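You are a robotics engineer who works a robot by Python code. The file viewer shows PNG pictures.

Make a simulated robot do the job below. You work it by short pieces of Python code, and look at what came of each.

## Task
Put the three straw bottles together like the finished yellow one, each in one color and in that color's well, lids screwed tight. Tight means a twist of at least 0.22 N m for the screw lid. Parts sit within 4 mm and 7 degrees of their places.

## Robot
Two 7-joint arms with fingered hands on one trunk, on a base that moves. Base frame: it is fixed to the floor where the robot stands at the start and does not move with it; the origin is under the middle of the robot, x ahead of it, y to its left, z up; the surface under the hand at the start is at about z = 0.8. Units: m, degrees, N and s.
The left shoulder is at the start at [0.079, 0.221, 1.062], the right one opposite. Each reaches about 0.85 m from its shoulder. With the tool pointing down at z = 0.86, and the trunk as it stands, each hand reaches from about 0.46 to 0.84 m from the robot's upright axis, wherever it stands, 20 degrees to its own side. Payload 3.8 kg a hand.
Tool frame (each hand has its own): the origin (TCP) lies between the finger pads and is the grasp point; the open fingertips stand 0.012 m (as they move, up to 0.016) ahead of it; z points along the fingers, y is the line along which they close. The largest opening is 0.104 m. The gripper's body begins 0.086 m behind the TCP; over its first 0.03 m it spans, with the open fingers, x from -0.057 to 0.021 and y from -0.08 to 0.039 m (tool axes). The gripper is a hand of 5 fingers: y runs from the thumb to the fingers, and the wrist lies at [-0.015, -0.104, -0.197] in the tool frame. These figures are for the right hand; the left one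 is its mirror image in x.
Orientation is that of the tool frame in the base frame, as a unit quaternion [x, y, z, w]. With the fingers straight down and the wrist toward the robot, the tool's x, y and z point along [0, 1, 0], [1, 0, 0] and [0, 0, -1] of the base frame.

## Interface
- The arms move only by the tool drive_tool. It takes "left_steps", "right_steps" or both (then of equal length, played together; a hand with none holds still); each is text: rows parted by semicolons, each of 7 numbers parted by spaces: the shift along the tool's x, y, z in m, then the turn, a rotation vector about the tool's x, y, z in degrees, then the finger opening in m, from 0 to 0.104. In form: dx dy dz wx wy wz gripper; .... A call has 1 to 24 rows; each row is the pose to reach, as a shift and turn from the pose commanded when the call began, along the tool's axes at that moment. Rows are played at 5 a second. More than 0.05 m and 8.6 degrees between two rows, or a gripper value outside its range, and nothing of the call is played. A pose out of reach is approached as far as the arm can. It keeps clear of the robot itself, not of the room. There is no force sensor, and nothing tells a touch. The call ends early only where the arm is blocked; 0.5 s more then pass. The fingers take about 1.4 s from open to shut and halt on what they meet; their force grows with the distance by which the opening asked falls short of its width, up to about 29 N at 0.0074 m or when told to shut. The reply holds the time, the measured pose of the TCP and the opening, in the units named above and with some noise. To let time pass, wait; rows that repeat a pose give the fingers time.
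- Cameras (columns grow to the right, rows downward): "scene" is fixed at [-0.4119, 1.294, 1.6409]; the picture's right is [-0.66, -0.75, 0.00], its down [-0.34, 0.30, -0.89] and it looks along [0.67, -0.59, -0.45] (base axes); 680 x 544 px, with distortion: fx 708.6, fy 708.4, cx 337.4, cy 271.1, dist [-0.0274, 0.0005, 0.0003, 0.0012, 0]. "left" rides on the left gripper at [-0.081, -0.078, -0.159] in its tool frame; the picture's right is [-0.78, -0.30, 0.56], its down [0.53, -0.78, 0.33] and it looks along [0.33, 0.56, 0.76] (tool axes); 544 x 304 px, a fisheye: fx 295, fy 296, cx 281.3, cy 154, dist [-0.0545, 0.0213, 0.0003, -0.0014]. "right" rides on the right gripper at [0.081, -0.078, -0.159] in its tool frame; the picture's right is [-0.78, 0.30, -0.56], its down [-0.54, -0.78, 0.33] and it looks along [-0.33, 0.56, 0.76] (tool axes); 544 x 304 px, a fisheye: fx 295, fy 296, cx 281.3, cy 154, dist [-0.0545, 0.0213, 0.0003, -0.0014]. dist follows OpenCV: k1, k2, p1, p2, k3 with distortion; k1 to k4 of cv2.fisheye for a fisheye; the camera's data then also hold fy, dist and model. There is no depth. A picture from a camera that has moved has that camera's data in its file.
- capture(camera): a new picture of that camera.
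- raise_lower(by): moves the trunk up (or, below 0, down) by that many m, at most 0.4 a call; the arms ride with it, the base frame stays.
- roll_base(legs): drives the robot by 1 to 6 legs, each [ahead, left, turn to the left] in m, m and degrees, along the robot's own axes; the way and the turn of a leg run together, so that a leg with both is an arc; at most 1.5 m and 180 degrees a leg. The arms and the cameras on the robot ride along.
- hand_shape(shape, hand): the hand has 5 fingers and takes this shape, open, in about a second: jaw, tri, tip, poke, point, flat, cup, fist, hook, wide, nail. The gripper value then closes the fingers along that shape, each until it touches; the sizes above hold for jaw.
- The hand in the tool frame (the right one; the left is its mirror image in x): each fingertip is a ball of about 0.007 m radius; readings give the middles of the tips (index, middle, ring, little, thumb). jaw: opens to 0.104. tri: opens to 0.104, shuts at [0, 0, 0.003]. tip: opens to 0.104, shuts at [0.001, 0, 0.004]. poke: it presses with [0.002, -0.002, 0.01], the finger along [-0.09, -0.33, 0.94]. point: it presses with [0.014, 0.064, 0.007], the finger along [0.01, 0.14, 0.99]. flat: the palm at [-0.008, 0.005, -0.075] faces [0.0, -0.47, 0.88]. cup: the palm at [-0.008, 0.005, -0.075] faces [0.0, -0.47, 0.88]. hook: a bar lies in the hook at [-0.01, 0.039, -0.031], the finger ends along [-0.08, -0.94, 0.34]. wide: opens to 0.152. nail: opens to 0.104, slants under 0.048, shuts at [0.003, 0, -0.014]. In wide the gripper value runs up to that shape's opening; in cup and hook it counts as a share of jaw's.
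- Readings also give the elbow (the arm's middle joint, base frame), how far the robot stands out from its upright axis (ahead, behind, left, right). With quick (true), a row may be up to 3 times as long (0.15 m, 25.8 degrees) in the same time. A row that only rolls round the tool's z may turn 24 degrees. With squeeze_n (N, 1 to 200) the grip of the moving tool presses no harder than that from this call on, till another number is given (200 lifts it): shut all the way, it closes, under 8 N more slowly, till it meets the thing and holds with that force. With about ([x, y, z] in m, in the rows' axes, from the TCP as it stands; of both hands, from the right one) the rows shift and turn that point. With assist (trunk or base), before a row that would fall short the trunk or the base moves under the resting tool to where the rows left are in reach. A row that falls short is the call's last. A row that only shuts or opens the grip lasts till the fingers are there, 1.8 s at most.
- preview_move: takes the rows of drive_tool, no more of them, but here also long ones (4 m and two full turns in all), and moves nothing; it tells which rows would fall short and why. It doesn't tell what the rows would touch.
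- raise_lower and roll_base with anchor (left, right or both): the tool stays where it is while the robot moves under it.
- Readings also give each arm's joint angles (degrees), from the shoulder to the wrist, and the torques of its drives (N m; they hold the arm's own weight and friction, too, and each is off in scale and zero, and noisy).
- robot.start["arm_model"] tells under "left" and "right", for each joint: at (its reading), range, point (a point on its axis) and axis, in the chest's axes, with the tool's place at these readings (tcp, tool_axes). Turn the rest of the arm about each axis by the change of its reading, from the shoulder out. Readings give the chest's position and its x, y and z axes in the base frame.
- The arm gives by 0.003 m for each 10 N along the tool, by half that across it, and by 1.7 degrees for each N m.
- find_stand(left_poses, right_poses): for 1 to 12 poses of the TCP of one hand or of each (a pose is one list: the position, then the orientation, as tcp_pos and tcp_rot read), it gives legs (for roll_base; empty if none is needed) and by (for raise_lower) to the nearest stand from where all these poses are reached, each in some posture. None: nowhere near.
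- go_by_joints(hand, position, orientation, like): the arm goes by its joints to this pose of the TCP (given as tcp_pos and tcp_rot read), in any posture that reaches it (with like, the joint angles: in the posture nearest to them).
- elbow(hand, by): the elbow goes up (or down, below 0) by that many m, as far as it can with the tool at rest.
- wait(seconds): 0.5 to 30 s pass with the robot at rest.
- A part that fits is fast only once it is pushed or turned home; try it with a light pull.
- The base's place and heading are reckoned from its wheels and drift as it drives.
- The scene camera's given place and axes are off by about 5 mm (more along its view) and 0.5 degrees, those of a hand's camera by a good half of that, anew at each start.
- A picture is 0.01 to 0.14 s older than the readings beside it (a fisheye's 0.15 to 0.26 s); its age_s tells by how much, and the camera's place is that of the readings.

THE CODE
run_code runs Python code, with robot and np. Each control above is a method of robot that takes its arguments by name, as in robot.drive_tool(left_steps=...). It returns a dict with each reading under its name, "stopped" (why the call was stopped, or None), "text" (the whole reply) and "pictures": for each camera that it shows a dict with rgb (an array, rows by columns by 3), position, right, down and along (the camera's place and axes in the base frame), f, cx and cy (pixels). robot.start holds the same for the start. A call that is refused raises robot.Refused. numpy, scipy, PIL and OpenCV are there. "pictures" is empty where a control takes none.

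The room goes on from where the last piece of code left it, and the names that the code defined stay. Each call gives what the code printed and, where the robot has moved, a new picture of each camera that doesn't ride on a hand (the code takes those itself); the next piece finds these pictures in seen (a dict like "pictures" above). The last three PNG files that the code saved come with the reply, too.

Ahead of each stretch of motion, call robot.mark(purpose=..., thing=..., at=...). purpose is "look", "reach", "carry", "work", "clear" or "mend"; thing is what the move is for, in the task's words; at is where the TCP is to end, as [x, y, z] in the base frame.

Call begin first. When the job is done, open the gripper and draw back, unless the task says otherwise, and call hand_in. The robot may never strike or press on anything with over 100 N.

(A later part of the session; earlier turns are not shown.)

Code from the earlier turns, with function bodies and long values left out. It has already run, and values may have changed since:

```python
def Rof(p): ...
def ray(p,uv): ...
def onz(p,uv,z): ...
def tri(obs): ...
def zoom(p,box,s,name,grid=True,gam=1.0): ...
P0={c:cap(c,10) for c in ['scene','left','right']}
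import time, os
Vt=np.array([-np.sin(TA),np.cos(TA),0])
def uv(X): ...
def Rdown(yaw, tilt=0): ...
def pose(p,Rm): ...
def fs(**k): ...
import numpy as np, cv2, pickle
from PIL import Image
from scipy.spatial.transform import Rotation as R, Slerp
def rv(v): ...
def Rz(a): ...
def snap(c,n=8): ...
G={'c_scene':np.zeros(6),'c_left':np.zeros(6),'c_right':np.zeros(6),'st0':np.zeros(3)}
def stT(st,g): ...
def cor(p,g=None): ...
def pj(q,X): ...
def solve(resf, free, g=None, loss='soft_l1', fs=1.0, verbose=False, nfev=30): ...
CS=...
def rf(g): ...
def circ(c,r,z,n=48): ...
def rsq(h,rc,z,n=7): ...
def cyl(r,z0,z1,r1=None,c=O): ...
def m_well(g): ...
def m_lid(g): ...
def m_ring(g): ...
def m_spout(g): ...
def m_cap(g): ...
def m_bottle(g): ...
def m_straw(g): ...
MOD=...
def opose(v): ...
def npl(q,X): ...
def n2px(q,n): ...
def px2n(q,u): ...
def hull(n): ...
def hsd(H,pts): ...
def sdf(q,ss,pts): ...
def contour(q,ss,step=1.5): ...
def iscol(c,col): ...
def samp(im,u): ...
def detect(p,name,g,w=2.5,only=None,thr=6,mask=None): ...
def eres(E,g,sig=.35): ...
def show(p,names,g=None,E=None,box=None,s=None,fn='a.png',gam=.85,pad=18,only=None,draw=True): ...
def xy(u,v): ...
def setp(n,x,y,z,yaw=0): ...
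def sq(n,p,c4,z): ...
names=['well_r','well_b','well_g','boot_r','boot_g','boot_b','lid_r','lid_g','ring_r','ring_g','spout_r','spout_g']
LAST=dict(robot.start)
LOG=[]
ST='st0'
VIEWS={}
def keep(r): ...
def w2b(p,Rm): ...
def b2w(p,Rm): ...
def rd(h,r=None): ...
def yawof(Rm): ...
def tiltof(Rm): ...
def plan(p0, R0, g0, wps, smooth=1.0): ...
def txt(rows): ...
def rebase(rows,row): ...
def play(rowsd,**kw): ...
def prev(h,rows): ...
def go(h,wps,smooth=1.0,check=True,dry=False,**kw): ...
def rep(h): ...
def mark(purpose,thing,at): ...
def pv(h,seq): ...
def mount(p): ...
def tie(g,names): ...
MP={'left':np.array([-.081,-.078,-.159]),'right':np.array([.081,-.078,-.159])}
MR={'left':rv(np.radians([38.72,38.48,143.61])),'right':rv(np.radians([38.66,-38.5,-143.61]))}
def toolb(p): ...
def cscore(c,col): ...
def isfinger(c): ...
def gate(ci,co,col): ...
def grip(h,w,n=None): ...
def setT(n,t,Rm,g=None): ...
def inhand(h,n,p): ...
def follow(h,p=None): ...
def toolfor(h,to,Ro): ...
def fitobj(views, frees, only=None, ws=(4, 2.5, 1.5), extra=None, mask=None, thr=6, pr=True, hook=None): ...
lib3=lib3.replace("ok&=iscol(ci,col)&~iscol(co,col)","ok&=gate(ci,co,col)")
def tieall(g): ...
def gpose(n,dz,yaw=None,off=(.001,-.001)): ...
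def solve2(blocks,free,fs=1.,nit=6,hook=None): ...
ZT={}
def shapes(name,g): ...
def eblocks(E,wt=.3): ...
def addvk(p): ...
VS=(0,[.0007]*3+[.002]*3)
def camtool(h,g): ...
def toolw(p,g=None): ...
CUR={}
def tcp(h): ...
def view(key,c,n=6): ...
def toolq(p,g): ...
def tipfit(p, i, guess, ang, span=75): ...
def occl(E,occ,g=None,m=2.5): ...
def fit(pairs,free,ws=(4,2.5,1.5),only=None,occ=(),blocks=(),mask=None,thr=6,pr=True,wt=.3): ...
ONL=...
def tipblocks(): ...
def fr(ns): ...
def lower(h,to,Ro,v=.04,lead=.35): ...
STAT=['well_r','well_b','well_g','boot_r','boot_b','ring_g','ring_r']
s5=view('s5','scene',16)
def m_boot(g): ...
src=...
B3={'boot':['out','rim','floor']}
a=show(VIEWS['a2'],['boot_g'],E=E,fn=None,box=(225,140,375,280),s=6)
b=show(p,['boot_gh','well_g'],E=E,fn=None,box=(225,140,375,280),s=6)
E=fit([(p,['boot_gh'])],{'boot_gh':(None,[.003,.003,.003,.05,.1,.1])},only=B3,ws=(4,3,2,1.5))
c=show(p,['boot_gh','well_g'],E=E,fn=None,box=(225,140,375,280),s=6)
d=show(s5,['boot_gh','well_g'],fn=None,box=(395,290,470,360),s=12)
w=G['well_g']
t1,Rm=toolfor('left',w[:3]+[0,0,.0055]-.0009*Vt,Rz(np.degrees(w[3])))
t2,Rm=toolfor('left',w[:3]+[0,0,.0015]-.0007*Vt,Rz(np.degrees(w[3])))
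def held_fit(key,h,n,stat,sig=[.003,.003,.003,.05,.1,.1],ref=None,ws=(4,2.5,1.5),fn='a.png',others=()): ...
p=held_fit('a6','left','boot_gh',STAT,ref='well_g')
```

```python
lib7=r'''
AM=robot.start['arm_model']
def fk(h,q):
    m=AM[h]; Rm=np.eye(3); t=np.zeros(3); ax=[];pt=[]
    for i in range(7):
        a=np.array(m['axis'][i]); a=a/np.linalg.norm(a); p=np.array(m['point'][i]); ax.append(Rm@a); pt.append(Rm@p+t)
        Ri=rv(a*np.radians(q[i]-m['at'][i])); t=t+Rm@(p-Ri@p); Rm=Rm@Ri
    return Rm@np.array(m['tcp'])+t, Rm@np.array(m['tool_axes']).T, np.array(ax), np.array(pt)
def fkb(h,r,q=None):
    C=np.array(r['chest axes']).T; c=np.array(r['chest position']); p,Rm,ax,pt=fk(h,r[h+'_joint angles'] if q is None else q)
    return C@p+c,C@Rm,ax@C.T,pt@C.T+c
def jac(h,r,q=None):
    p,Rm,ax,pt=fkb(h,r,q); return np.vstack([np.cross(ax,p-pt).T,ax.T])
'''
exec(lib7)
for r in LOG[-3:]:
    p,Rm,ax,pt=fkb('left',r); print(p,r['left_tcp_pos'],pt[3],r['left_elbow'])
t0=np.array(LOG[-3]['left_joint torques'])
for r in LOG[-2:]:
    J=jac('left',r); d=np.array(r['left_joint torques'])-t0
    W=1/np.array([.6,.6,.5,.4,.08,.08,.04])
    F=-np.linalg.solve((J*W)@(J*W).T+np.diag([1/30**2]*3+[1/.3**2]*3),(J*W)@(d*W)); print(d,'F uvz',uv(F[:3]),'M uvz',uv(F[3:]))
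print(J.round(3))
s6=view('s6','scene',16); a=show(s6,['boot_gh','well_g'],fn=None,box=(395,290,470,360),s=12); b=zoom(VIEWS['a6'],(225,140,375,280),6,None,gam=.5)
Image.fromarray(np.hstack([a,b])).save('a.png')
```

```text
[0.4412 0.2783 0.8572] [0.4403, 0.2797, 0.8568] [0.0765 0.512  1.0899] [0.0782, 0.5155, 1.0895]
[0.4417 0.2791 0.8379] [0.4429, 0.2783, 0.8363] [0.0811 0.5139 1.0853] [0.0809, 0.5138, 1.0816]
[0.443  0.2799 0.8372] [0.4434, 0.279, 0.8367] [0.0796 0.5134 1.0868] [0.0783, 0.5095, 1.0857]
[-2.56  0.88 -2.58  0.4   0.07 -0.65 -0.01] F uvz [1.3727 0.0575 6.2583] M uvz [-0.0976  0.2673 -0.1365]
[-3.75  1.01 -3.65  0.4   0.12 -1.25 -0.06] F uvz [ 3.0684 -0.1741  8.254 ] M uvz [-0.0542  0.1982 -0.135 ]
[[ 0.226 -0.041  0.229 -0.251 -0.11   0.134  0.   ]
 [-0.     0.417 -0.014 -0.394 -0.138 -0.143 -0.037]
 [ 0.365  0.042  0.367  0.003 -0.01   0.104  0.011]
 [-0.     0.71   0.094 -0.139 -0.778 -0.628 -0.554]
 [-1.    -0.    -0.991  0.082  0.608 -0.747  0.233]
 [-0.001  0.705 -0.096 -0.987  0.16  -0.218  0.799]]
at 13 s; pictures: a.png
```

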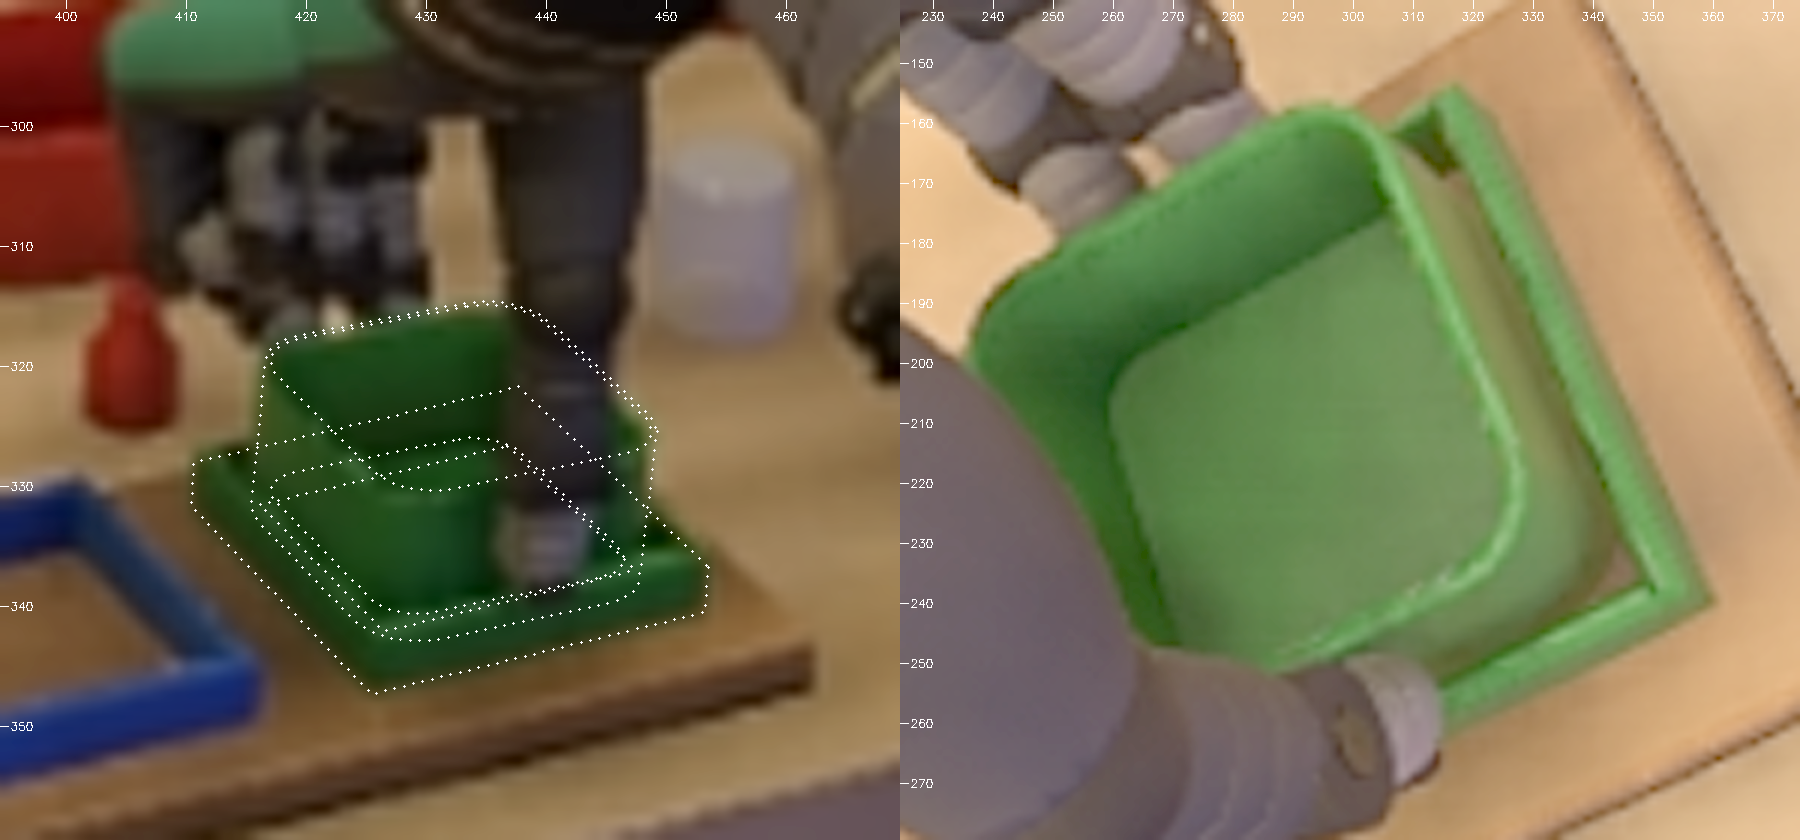

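```python
p0,R0=tcp('left'); mark('clear','green boot',p0+[0,0,.012])
go('left',[(p0+[0,0,.003],None,.056,.012),(p0+[0,0,.012],Rdown(-18.6),.076,.02)])
p=view('a7','left')
E=fit([(p,STAT)],{p['vk']:VS},occ=['boot_gh'])
E+=fit([(p,['boot_gh'])],{'boot_gh':(None,[.003,.003,.004,.05,.1,.1])},ws=(5,4,2.5,1.5))
def off(n,ref): print(n,'off',ref,'(u,v,z) mm',((uv(G[n][:3])-uv(G[ref][:3]))*1e3).round(1),'yaw',((np.degrees(G[n][3]-G[ref][3])+45)%90-45).round(2),'tilt',np.degrees(G[n][4:]).round(2))
off('boot_gh','well_g'); im=show(p,['boot_gh','well_g'],E=E)
```

```text
left t=14.5 tcp [0.4434 0.2798 0.844 ] yaw -18.80 tilt [-0.86 -0.47] grip 0.0776 q [59.4, 97.1, -51.1, 135.1, 73.8, -49.1, 28.1] tq [6.0, 5.35, 6.52, -0.07, -0.2, 0.71, 0.0]
med res 0.142 n 786
v_a7 [-0.9 -0.8 -0.9] [ 0.19  0.11 -0.09] sd [0.1 0.2 0.2] [0.03 0.04 0.02]
med res 0.122 n 211
boot_gh [0.4371 0.2804 0.8143] [-19.26  -0.37   0.03] moved [-1.5 -1.2 -1.6] sd [0.29 0.14 0.4 ] [0.22 0.15 0.2 ]
boot_gh off well_g (u,v,z) mm [-0.7 -1.3  2.1] yaw -0.56 tilt [-0.37  0.03]
at 15 s; pictures: scene, a.png
```

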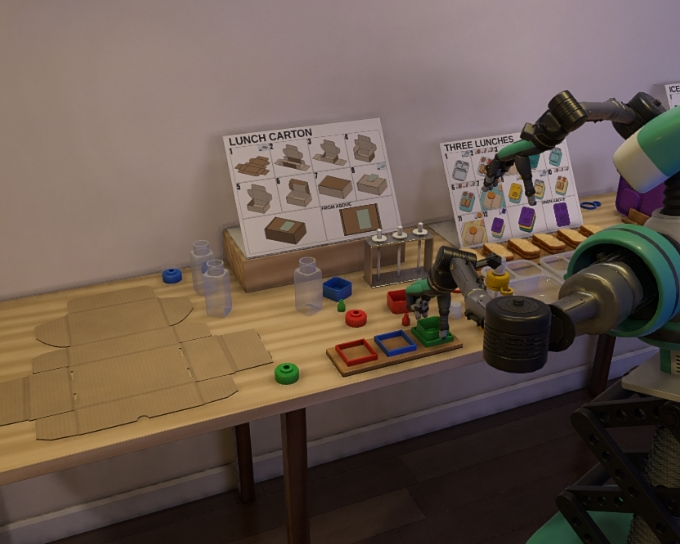

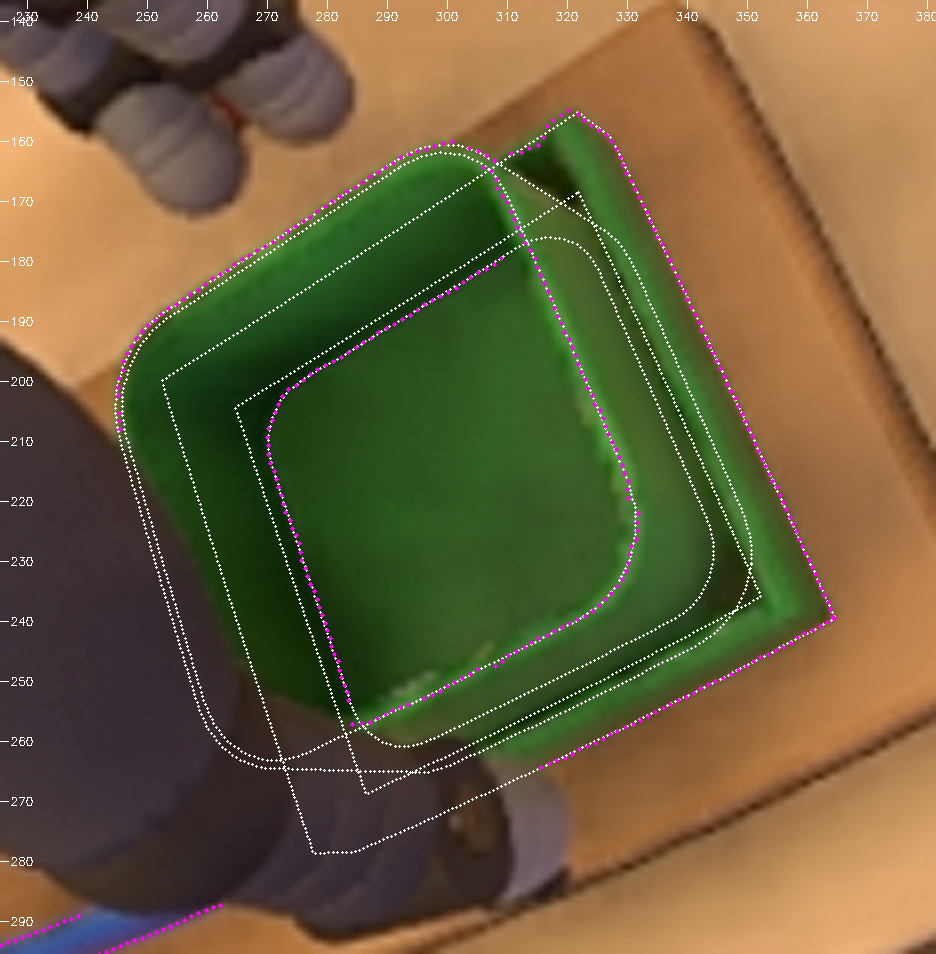

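```python
r7=view('r7','right')
def shift(a,b,box):
    x0,y0,x1,y1=box; A=cv2.cvtColor(a['rgb'],cv2.COLOR_RGB2GRAY).astype(np.float32);B=cv2.cvtColor(b['rgb'],cv2.COLOR_RGB2GRAY).astype(np.float32)
    W=np.eye(2,3,dtype=np.float32); cc,W=cv2.findTransformECC(A[y0:y1,x0:x1].copy(),B[y0:y1,x0:x1].copy(),W,cv2.MOTION_TRANSLATION); return W[:,2]
for k in ['r5','r7']:
    p=VIEWS[k]; o=VIEWS['0right']; print(k,(p['position']-o['position'])*1e3,np.degrees(R.from_matrix(Rof(p)@Rof(o).T).as_rotvec()),shift(o,p,(200,140,260,200)),shift(o,p,(200,20,290,110)),shift(o,p,(440,60,480,160)))
print(np.array([r['right_tcp_pos'] for r in LOG])); print(np.array([r['right_tcp_rot'] for r in LOG]));print(np.array([r['right_joint angles'] for r in LOG])); print(np.array([r['chest position'] for r in LOG]))
for k in ['0left','a1','a2','a3','a4','a5','a6','a7','0right','r5','r7']:
    p=VIEWS[k]; h=p['cam']; t,Rm=rd(h,p['rd']); f=fkb(h,p['rd'])[0]; print(k,'cam-tcp',(toolb(p)[0]-t)*1e3,'cam-fk',(toolb(p)[0]-f)*1e3,np.degrees(R.from_matrix(toolb(p)[1]@Rm.T).as_rotvec()).round(2))
```

```text
r5 [-0.9  1.2 -1.2] [-0.0952 -0.0223 -0.0084] [-0.181  -0.3761] [-0.2539 -0.2776] [-0.3055 -0.3634]
r7 [ 0.2 -0.4 -2.2] [ 0.0329  0.082  -0.0041] [-0.0295  0.1136] [0.0241 0.0964] [0.0923 0.1027]
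[[0.4237 0.071  1.0933]
 [0.4238 0.0712 1.0931]
 [0.424  0.0711 1.0929]
 [0.424  0.0712 1.0929]
 [0.4239 0.0711 1.0929]
 [0.4232 0.071  1.093 ]
 [0.4238 0.0712 1.0928]
 [0.4244 0.0715 1.094 ]]
[[ 0.707  0.707 -0.001  0.   ]
 [ 0.707  0.707 -0.001  0.   ]
 [ 0.707  0.707 -0.001  0.   ]
 [ 0.707  0.707 -0.001 -0.001]
 [ 0.707  0.707 -0.001  0.   ]
 [ 0.707  0.707 -0.001  0.   ]
 [ 0.707  0.707 -0.001  0.   ]
 [ 0.707  0.707 -0.001  0.   ]]
[[134.9  14.2 -78.2 103.2 -93.5 101.3 -92. ]
 [134.9  14.2 -78.2 103.1 -93.5 101.3 -92. ]
 [134.9  14.2 -78.2 103.1 -93.5 101.3 -92. ]
 [134.9  14.2 -78.2 103.1 -93.5 101.3 -92. ]
 [134.9  14.2 -78.2 103.2 -93.6 101.3 -92. ]
 [134.8  14.2 -78.3 103.2 -93.6 101.3 -92. ]
 [134.9  14.2 -78.3 103.2 -93.6 101.3 -92. ]
 [134.9  14.2 -78.2 103.1 -93.5 101.3 -92. ]]
[[ 0.0407  0.0003  1.0709]
 [ 0.0408  0.0003  1.0704]
 [ 0.0407 -0.0011  1.071 ]
 [ 0.0407 -0.001   1.071 ]
 [ 0.0405 -0.0011  1.0713]
 [ 0.0395  0.0003  1.072 ]
 [ 0.0393 -0.0001  1.072 ]
 [ 0.0406  0.0006  1.071 ]]
0left cam-tcp [0.4542 2.0909 0.0223] cam-fk [-0.7257  1.4886 -0.0299] [ 0.01 -0.03 -0.  ]
a1 cam-tcp [-0.1502 -0.0509 -0.1378] cam-fk [-0.3371  1.1687  0.214 ] [0.05 0.02 0.01]
a2 cam-tcp [-1.6704  0.8379 -0.1531] cam-fk [-0.3888  2.4149 -0.1939] [0.02 0.   0.  ]
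a3 cam-tcp [-1.6126  0.8841 -0.1671] cam-fk [-0.3674  2.4705 -0.1727] [-0.13  0.05  0.01]
a4 cam-tcp [0.1657 0.2554 0.159 ] cam-fk [-0.777   1.6373 -0.2802] [-0.03  0.02  0.07]
a5 cam-tcp [-0.2101  0.9308  0.8974] cam-fk [ 1.024   0.1185 -0.6598] [ 0.07 -0.11 -0.09]
a6 cam-tcp [ 0.6606  0.9677 -0.0845] cam-fk [ 1.0167  0.0878 -0.5604] [-0.18  0.01  0.03]
a7 cam-tcp [ 0.3526 -0.3733  0.5063] cam-fk [ 0.6065 -0.0132  0.9527] [-0.12 -0.02  0.01]
0right cam-tcp [ 1.0335 -0.2879  0.3632] cam-fk [ 0.4301 -0.7519  0.9978] [ 0.04 -0.01  0.02]
r5 cam-tcp [ 0.9347  1.0087 -0.4383] cam-fk [ 0.3708  0.786  -0.4666] [ 0.06 -0.1   0.06]
r7 cam-tcp [ 0.3525 -1.0241 -2.7086] cam-fk [ 0.0796 -1.2638 -1.649 ] [0.1  0.06 0.02]
at 15 s; pictures: none, as the robot has not moved
```

```python
lib8=r'''
def chestmean(r):
    c=np.array(r['chest position']); o=r['robot x, y, heading']; L=[];tl=None
    for s in LOG+[r]:
        if np.allclose(s['robot x, y, heading'],o,atol=1e-4) and np.linalg.norm(np.array(s['chest position'])-c)<.004 and abs(s['trunk travel left (down, up)'][0]-r['trunk travel left (down, up)'][0])<.0025: L.append(s)
    r2=dict(r); r2['chest position']=np.mean([s['chest position'] for s in L],0); r2['chest axes']=np.mean([s['chest axes'] for s in L],0); return r2,len(L)
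def fuse(p):
    h=p['cam']; r=p['rd']
    if 'raw' not in p: p['raw']={k:np.array(p[k]) for k in['position','right','down','along']}
    tc,Rc=toolb({**p['raw'],'cam':h}); t,Rt=rd(h,r); r2,n=chestmean(r); f,Rf=fkb(h,r2)[:2]
    wf=.4 if n>2 else .2
    if np.linalg.norm(f-t)>.004: wf=0
    pos=wf*f+(1-wf)*(.75*t+.25*tc); Rm=R.from_matrix([Rc,Rt,Rf]).mean([.4,.3,wf]).as_matrix()
    p['position']=pos+Rm@MP[h]; p['Rn']=MR[h]@Rm.T; p['right'],p['down'],p['along']=p['Rn']; return p
def tcp(h):
    p=robot.capture(camera=h)['pictures'][h]; p['cam']=h; p['st']=ST; p['rd']=dict(LAST); fuse(p); c=CUR.get(h)
    if c is not None and c['st']==ST and np.linalg.norm(c['position']-p['position'])<.002 and 'vk' in c: p['vk']=c['vk']
    return toolw(p)
def view(key,c,n=6):
    p=snap(c,n); p['st']=ST; p['rd']=dict(LAST); p['key']=key; VIEWS[key]=p
    if c!='scene':
        fuse(p); o=CUR.get(c); addvk(p)
        if o is not None and o['st']==ST and np.linalg.norm(o['position']-p['position'])<.002: G[p['vk']]=G[o['vk']].copy()
        CUR[c]=p
    return p
VS=(0,[.0004]*3+[.001]*3)
'''
exec(lib8)
for k,p in VIEWS.items():
    if p['cam']!='scene':
        fuse(p); G[p['vk']]=np.zeros(6)
        r2,n=chestmean(p['rd']); f,Rf=fkb(p['cam'],r2)[:2]; t,Rt=rd(p['cam'],p['rd']); print(k,n,((t-f)*1e3).round(1),np.degrees(R.from_matrix(toolb({**p['raw'],'cam':p['cam']})[1]@Rf.T).as_rotvec()).round(2))
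G['boot_g2']=G['well_g'].copy(); ZT['boot_g2']='zb'; G['boot_g2'][3]=G['boot_gh'][3]
def eblocks(E,wt=.3):
    d={}
    for e in E: d.setdefault((id(e[0]),e[1]),[]).append(e)
    return [((lambda g,es=es:eres(es,g)),[es[0][1],'d_'+es[0][1].split('_')[0],'c_'+es[0][0]['cam'],'b_'+es[0][0]['cam'],es[0][0].get('vk'),es[0][0].get('st') if es[0][0]['cam']!='scene' else None,ZT.get(es[0][1])],wt) for es in d.values()]
PAIRS=[(VIEWS[k],names) for k in ['0scene','0left','0right','a1','a2']]+[(VIEWS[k],STAT) for k in ['a4','a6']]+[(VIEWS['a7'],STAT+['boot_g2'])]
def BA(ws=(2,1.5),extra={},pr=True,wt=.1):
    ns=sorted({n for p,l in PAIRS for n in l}); kinds={n.split('_')[0] for n in ns}
    free={**fr(ns),**{'d_'+k:(None,.002) for k in kinds},**CS,'zt':(.8,.002),'zb':(.812,.004),**{p['vk']:VS for p,l in PAIRS if 'vk' in p},**{'b_'+c:(0,.1) for c in P0},**extra}
    t=time.time(); E=fit(PAIRS,free,ws=ws,blocks=tipblocks(),pr=pr,wt=wt); print(time.time()-t); return E
E=BA(ws=(2.5,1.5,1.5)); off('boot_g2','well_g')
im=show(VIEWS['a7'],STAT+['boot_g2'],E=E,box=(140,0,420,304),s=5)
```

```text
0left 9 [-0.9 -0.1 -0.3] [-0.13  0.08 -0.09]
0right 9 [-0.3 -0.   0.4] [-0.06  0.02 -0.04]
a1 9 [ 0.1  1.7 -0.6] [-0.07  0.03 -0.09]
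a2 9 [ 1.5  0.8 -0.6] [-0.19  0.03 -0.  ]
a3 9 [ 1.4  0.9 -0.6] [-0.17  0.05 -0.  ]
a4 9 [-0.8  0.6 -0.4] [-0.07  0.03 -0.  ]
a5 9 [ 0.6 -0.3 -0.5] [ 0.04 -0.06 -0.17]
r5 9 [-1.3  0.3  1. ] [ 0.03 -0.09  0.07]
a6 9 [-0.3 -0.6  0.8] [-0.07  0.02  0.  ]
a7 9 [0.5 1.1 0.2] [-0.17  0.01 -0.1 ]
r7 9 [-0.   0.5  0.8] [-0.06  0.06  0.05]
med res 0.122 n 10118
boot_b [0.7336 0.2974 0.8005] [8.69 0.   0.  ] moved [ 0.6 -0.4 -0.1] sd [0.96 0.45 0.  ] [0.34 0.   0.  ]
boot_g [0.6323 0.4492 0.8005] [-21.16   0.     0.  ] moved [ 0.7 -0.2 -0.1] sd [0.92 0.47 0.  ] [0.24 0.   0.  ]
boot_g2 [0.4392 0.2806 0.8117] [-19.2   0.    0. ] moved [ 0.9 -0.8 -0.6] sd [0.81 0.42 0.  ] [0.43 0.   0.  ]
boot_r [0.5872 0.2254 0.8005] [-27.2   0.    0. ] moved [ 0.4 -0.3 -0.1] sd [0.84 0.39 0.  ] [0.22 0.   0.  ]
lid_g [0.5428 0.5992 0.8005] [0. 0. 0.] moved [ 0.9 -0.3 -0.1] sd [1.03 0.7  0.  ] [0. 0. 0.]
lid_r [0.6091 0.3493 0.8005] [0. 0. 0.] moved [ 0.6 -0.4 -0.1] sd [0.88 0.42 0.  ] [0. 0. 0.]
ring_g [0.5912 0.1315 0.8005] [-22.1   0.    0. ] moved [ 0.2 -0.  -0.1] sd [0.87 0.43 0.  ] [0.49 0.   0.  ]
ring_r [0.5596 0.0557 0.8005] [-2.28  0.    0.  ] moved [ 0.2  0.1 -0.1] sd [0.88 0.5  0.  ] [0.95 0.   0.  ]
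spout_g [0.6707 0.3391 0.8005] [0. 0. 0.] moved [ 0.7 -0.4 -0.1] sd [0.94 0.45 0.  ] [0. 0. 0.]
spout_r [0.5263 0.2717 0.8005] [0. 0. 0.] moved [ 0.5 -0.4 -0.1] sd [0.85 0.48 0.  ] [0. 0. 0.]
well_b [0.4678 0.3662 0.8117] [-18.7   0.    0. ] moved [ 0.6 -0.4 -0.6] sd [0.82 0.43 0.  ] [0.14 0.   0.  ]
well_g [0.4388 0.281  0.8117] [-18.62   0.     0.  ] moved [ 0.6 -0.4 -0.6] sd [0.79 0.4  0.  ] [0.15 0.   0.  ]
well_r [0.4967 0.4513 0.8117] [-18.6   0.    0. ] moved [ 0.5 -0.5 -0.6] sd [0.87 0.47 0.  ] [0.23 0.   0.  ]
d_ring [0.0247 0.0192 0.0072 0.0326 0.0135 0.0112] [0.0001 0.0002 0.0003 0.0003 0.0002 0.0005]
d_boot [0.0287 0.0111 0.0311 0.0009 0.0256 0.0036 0.0309] [0.0001 0.0002 0.0002 0.0001 0.0002 0.0004 0.0002]
d_spout [0.0095 0.0129 0.0045 0.026 ] [0.0001 0.0006 0.002  0.002 ]
d_well [0.0339 0.0297 0.0115] [0.0001 0.0001 0.0002]
d_lid [0.0246 0.0175 0.011  0.025  0.0066] [0.0001 0.0004 0.002  0.0003 0.0001]
c_scene [ 1.3  0.3 -0.9] [ 0.08  0.38 -0.23] sd [3.  2.6 2.8] [0.09 0.1  0.08]
c_left [ 2.   1.  -0.1] [-0.12 -0.09 -0.16] sd [0.4 0.4 1.1] [0.06 0.05 0.06]
c_right [-1.2  2.2 -4.2] [ 0.08  0.24 -0.26] sd [0.7 0.7 1.2] [0.1  0.11 0.09]
zt [0.8005] [0.001]
zb [0.8117] [0.001]
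v_0left [ 0.  -0.1 -0.1] [-0.02 -0.02 -0.03] sd [0.3 0.4 0.3] [0.04 0.04 0.04]
v_0right [0.1 0.1 0.1] [-0.01  0.01 -0.01] sd [0.4 0.4 0.4] [0.05 0.05 0.06]
v_a1 [ 0.2 -0.  -0.2] [ 0.01 -0.04  0.04] sd [0.3 0.3 0.2] [0.04 0.04 0.04]
v_a2 [-0.2  0.  -0.2] [ 0.04 -0.02  0.02] sd [0.3 0.3 0.2] [0.04 0.04 0.04]
v_a4 [0.3 0.3 0.9] [-0.06  0.09 -0.02] sd [0.2 0.3 0.3] [0.04 0.04 0.04]
v_a6 [-0.5 -0.  -0.1] [ 0.01 -0.04 -0.04] sd [0.2 0.2 0.3] [0.04 0.04 0.04]
v_a7 [-0.  -0.3 -0.5] [0.01 0.01 0.03] sd [0.2 0.2 0.3] [0.04 0.04 0.04]
b_scene [-0.1188] [0.0467]
b_left [-0.1445] [0.0494]
b_right [-0.1704] [0.0384]
16.530657529830933
boot_g2 off well_g (u,v,z) mm [ 0.4 -0.2  0. ] yaw -0.58 tilt [0. 0.]
at 15 s; pictures: a.png
```

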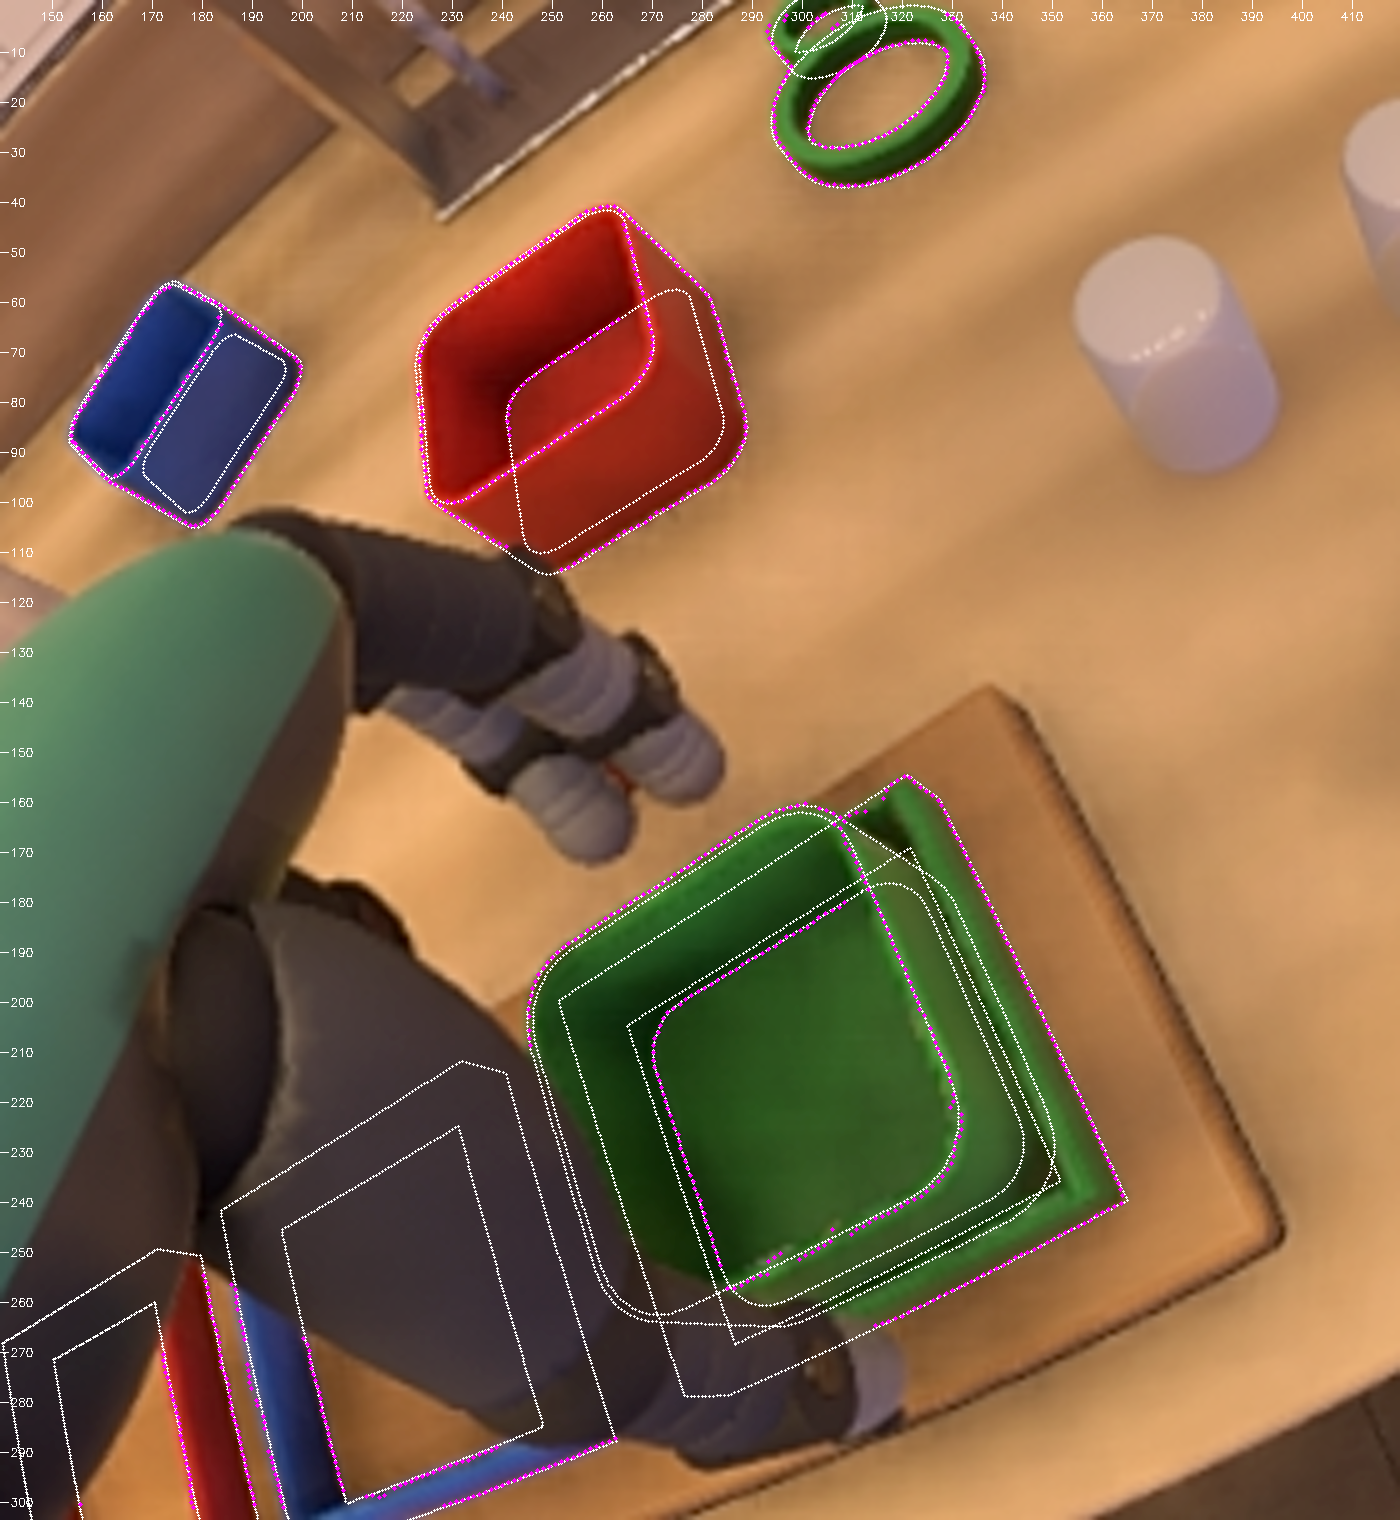

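```python
def clone(n,new): G[new]=G[n].copy(); return new
def grasp_fit(key,h,n,nh,stat,sig=[.005,.005,.0002,.1,.005,.005],ws=(5,3,1.5),fn='b.png'):
    p=view(key,h); clone(n,nh)
    E=fit([(p,stat)],{p['vk']:VS},occ=[nh],ws=(2.5,1.5),wt=.05) if stat else []
    E+=fit([(p,[nh])],{nh:(None,sig)},ws=ws,wt=.1); inhand(h,nh,p); show(p,[nh],E=E,fn=fn); return p
def held_fit(key,h,n,stat,sig=[.003,.003,.0004,.05,.03,.03],ref=None,ws=(4,2.5,1.5),fn='a.png',others=(),vs=None):
    p=view(key,h); follow(h,p)
    E=fit([(p,stat)],{p['vk']:vs or VS},occ=[n],wt=.05,ws=(3,1.5)); follow(h,p)
    E+=fit([(p,[n])],{n:(None,sig)},ws=ws,wt=.1); inhand(h,n,p)
    if ref: off(n,ref)
    show(p,[n]+([ref] if ref else [])+list(others),E=E,fn=fn); return p
t,Rm=gpose('boot_r',.0265,off=(.0005,-.003)); p0,R0=tcp('left')
mark('reach','red boot',t)
go('left',[(p0+[0,0,.04],None,None,.15),(t+[0,0,.06],Rm,.078,.2),(t+[0,0,.02],Rm,None,.12),(t,Rm,None,.07)])
p=view('b1','left'); PAIRS.append((p,['boot_r','ring_g','ring_r','boot_b','spout_g']))
grip('left',0,15)
p=grasp_fit('b2','left','boot_r','boot_rh',['ring_g','ring_r','boot_b'])
im=show(VIEWS['b1'],['boot_r','ring_g','ring_r','boot_b','spout_g','cap_1','cap_2'],box=(0,0,544,304),s=3,fn='a.png')
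```

```text
left t=17.1 tcp [0.5906 0.2241 0.826 ] yaw -27.20 tilt [ 0.02 -0.07] grip 0.0782 q [66.4, 58.2, -50.2, 103.3, 66.6, -63.9, 10.6] tq [12.66, 4.04, 7.58, 2.01, -0.07, 0.88, -0.04]
left t=18.6 tcp [0.5907 0.2242 0.8265] yaw -27.20 tilt [ 0.05 -0.07] grip 0.0534 q [66.5, 58.2, -50.2, 103.3, 66.6, -63.9, 10.6] tq [13.1, 3.54, 7.6, 2.04, -0.13, 0.82, 0.0]
[[-0.009, 0.0324, 0.0037], [0.0081, 0.0319, 0.0035], [0.0251, -0.0061, -0.0565], [0.0361, -0.0075, -0.0624], [0.0002, -0.038, 0.0029]]
med res 0.227 n 650
v_b2 [-0.4  0.1 -0. ] [ 0.01 -0.03 -0.03] sd [0.2 0.2 0.3] [0.05 0.05 0.05]
med res 0.118 n 299
boot_rh [0.5869 0.2251 0.8005] [-27.31  -0.15  -0.09] moved [-0.3 -0.3 -0. ] sd [0.14 0.09 0.18] [0.31 0.18 0.17]
in hand boot_rh [-0.0009 -0.0034  0.0259] yaw -0.09 axis [ 0.05 -0.11]
at 19 s; pictures: scene, b.png, a.png
```

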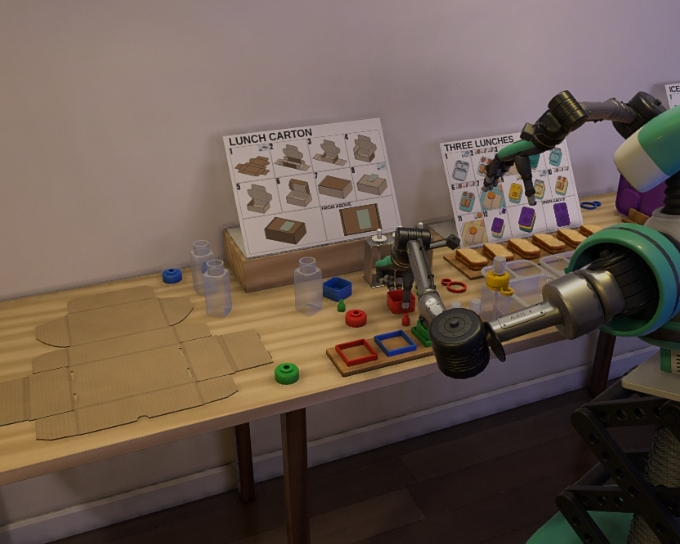

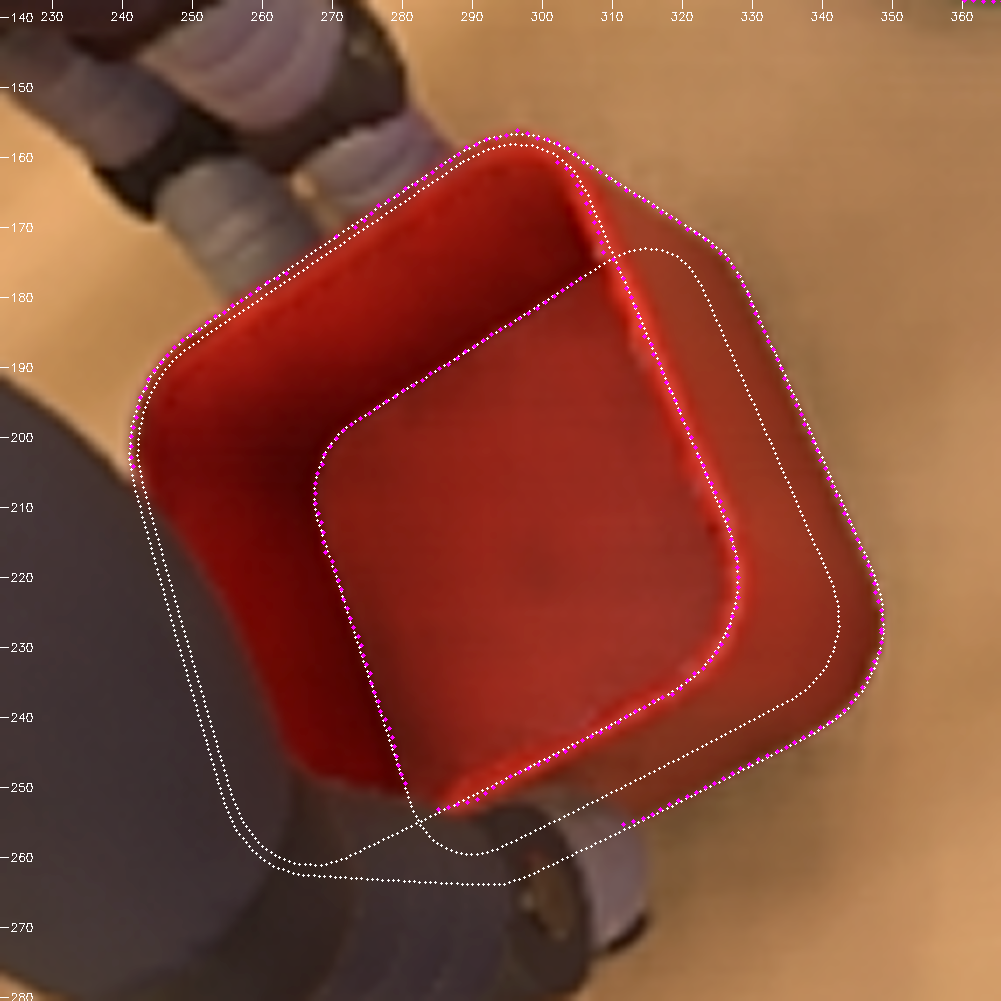

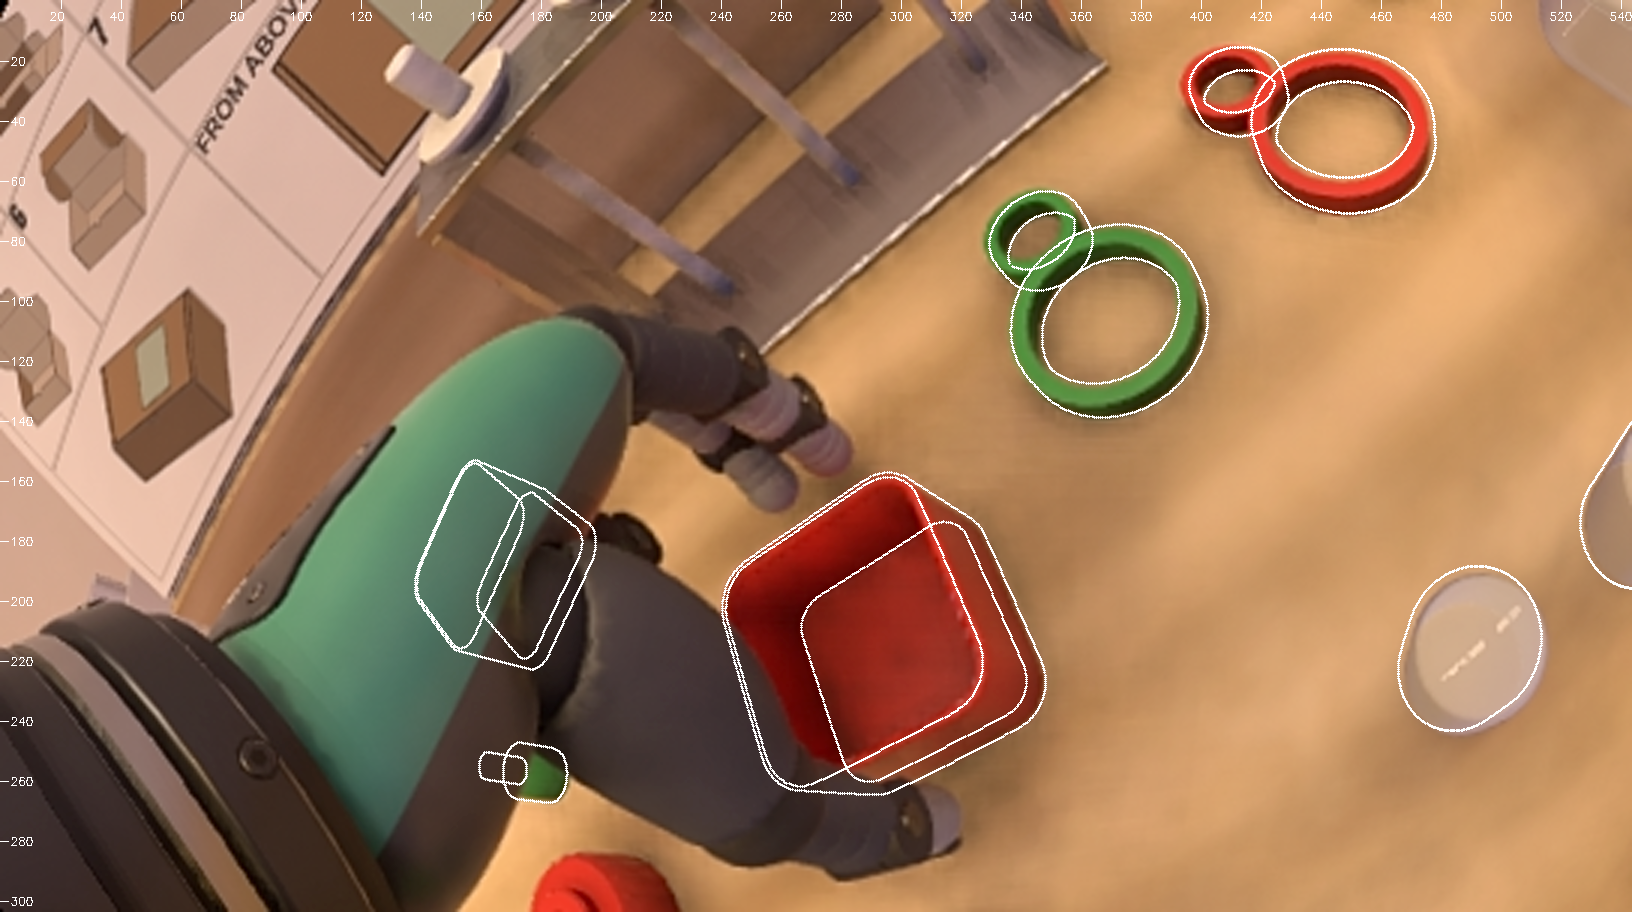

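```python
print(LAST['left_elbow'])
PAIRS[-1]=(VIEWS['b1'],['boot_r','ring_g','ring_r'])
G['d_ring']=np.array([.0247,.0192,.007,.0348,.0135,.0092])
E=fit([(VIEWS[k],['ring_g','ring_r']) for k in ['b1','0right','0left','0scene']],{'d_ring':(None,[0,0,0,.002,.002,.002]),**fr(['ring_g','ring_r'])},ws=(2,1.5),wt=.1)
im=show(VIEWS['b1'],['ring_g','ring_r'],E=E,fn='b.png')
w=G['well_r']; t,Rm=toolfor('left',w[:3],Rz(np.degrees(w[3]))); p0,R0=tcp('left')
mark('carry','red boot',t)
go('left',[(p0+[0,0,.055],None,None,.15),(t+[0.01,-0.015,.055],Rm,None,.2),(t+[0,0,.02],Rm,None,.1)])
STAT=['well_r','well_b','well_g','boot_g2','lid_r','spout_r','spout_g','boot_b','ring_g','ring_r','lid_g']
p=held_fit('b3','left','boot_rh',STAT,ref='well_r',others=['well_b'])
```

```text
[0.2289, 0.4567, 0.9731]
med res 0.210 n 1377
d_ring [0.0247 0.0192 0.007  0.0349 0.0135 0.009 ] [0.     0.     0.     0.0001 0.0001 0.0001]
ring_g [0.5914 0.1321 0.8005] [-21.76   0.     0.  ] moved [0.2 0.6 0. ] sd [0.09 0.1  0.  ] [0.3 0.  0. ]
ring_r [0.5603 0.0569 0.8005] [-3.42  0.    0.  ] moved [0.6 1.1 0. ] sd [0.09 0.09 0.  ] [0.3 0.  0. ]
left t=21.5 tcp [0.4993 0.4509 0.8585] yaw -18.57 tilt [-0.06  0.25] grip 0.0496 q [57.0, 98.7, -48.7, 104.5, 103.2, -47.1, -14.4] tq [6.85, 8.63, 7.97, -0.46, 0.06, 0.83, 0.04]
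med res 0.162 n 1642
v_b3 [-0.1  0.3 -0.2] [-0.01  0.04 -0.06] sd [0.2 0.2 0.2] [0.04 0.04 0.03]
med res 0.143 n 216
boot_rh [0.497  0.4515 0.8326] [-18.74  -0.31   0.43] moved [ 1.2 -0.1  0.2] sd [0.26 0.16 0.33] [0.38 0.25 0.25]
in hand boot_rh [-0.0006 -0.0022  0.0258] yaw -0.13 axis [0.72 0.18]
boot_rh off well_r (u,v,z) mm [ 0.3  0.3 20.9] yaw -0.14 tilt [-0.31  0.43]
at 22 s; pictures: scene, b.png, a.png
```

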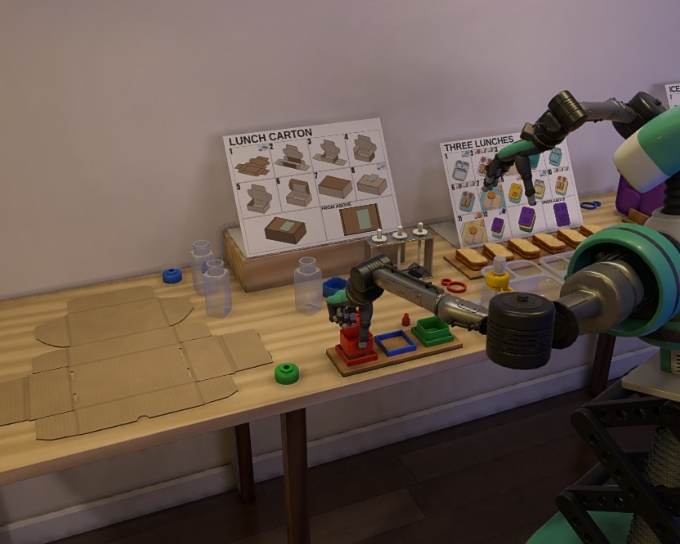

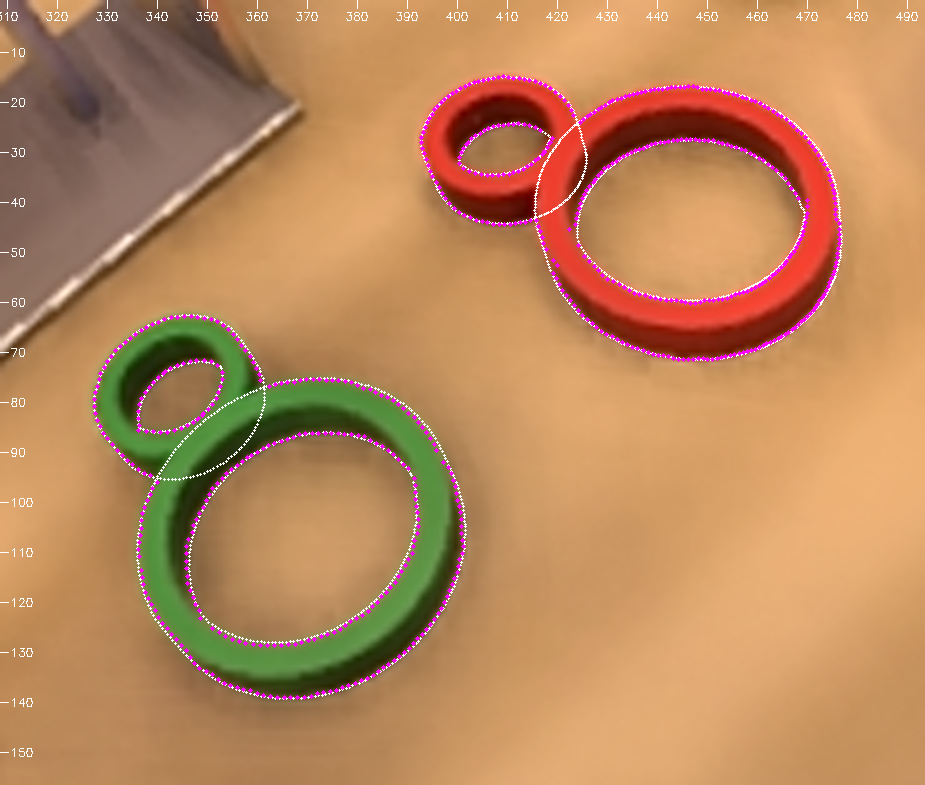

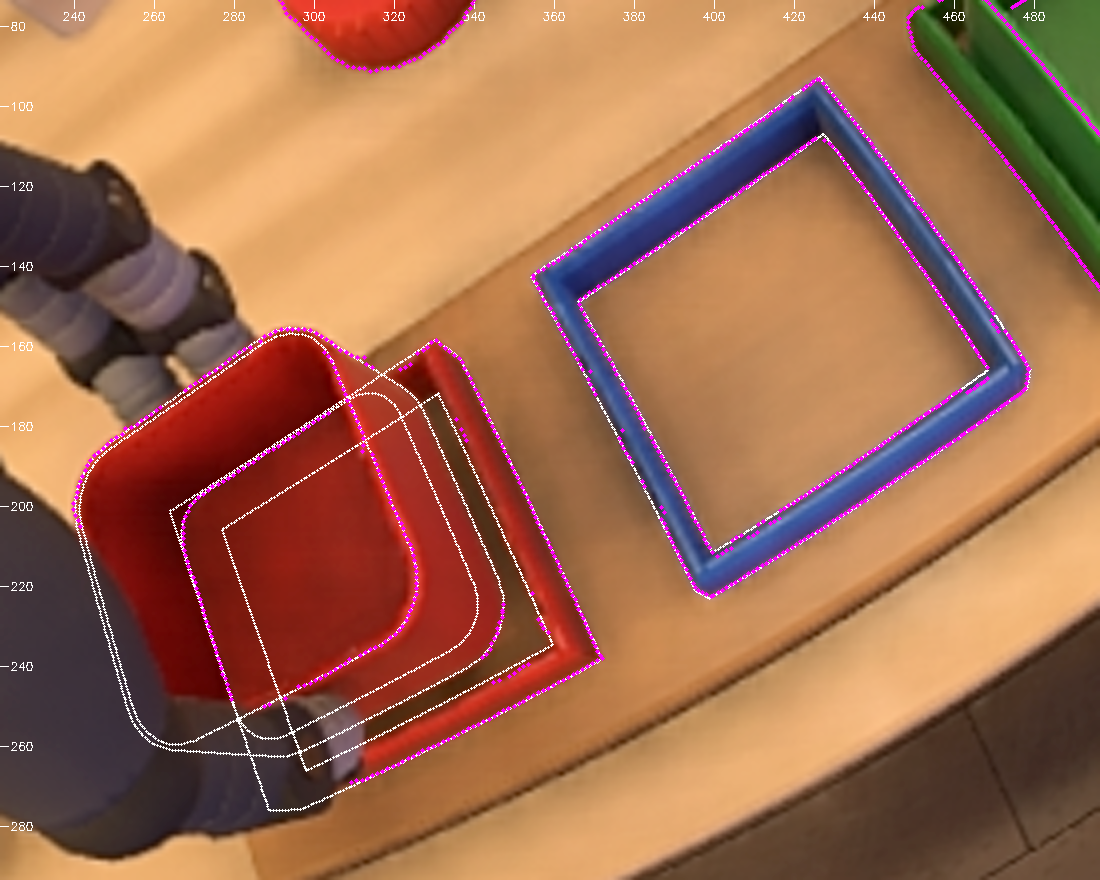

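```python
def force(h,base,r=None):
    r=r or LAST; J=jac(h,r); d=np.array(r[h+'_joint torques'])-np.array(base[h+'_joint torques'])
    W=1/np.array([.6,.6,.5,.4,.08,.08,.04])
    F=-np.linalg.solve((J*W)@(J*W).T+np.diag([1/30**2]*3+[1/.15**2]*3),(J*W)@(d*W)); print('dtq',d.round(2),'F uvz',uv(F[:3]).round(1),'M uvz',uv(F[3:]).round(2)); return F
w=G['well_r']; base=dict(LAST)
lower('left',w[:3]+[0,0,.0003],Rz(np.degrees(w[3]))); force('left',base)
p=held_fit('b4','left','boot_rh',STAT,ref='well_r',sig=[.003,.003,.001,.05,.1,.1])
```

```text
left t=22.8 tcp [0.4992 0.4507 0.8383] yaw -18.14 tilt [0.24 0.6 ] grip 0.0496 q [55.5, 98.4, -50.5, 104.9, 101.5, -43.6, -13.6] tq [7.28, 8.78, 7.77, -0.53, 0.13, 0.81, 0.01]
dtq [ 0.43  0.15 -0.2  -0.07  0.07 -0.02 -0.03] F uvz [ 0.4  0.2 -0.5] M uvz [0.02 0.02 0.05]
med res 0.154 n 1649
v_b4 [ 0.2 -0.4 -0.1] [ 0.    0.03 -0.01] sd [0.1 0.2 0.2] [0.04 0.04 0.03]
med res 0.132 n 202
boot_rh [0.497  0.4507 0.8129] [-18.38  -0.11   0.21] moved [-0.3 -0.1  0.4] sd [0.45 0.23 0.58] [0.38 0.25 0.29]
in hand boot_rh [-0.0007 -0.0024  0.0254] yaw -0.25 axis [0.84 0.22]
boot_rh off well_r (u,v,z) mm [ 0.5 -0.5  1.2] yaw 0.22 tilt [-0.11  0.21]
at 23 s; pictures: scene, a.png
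```

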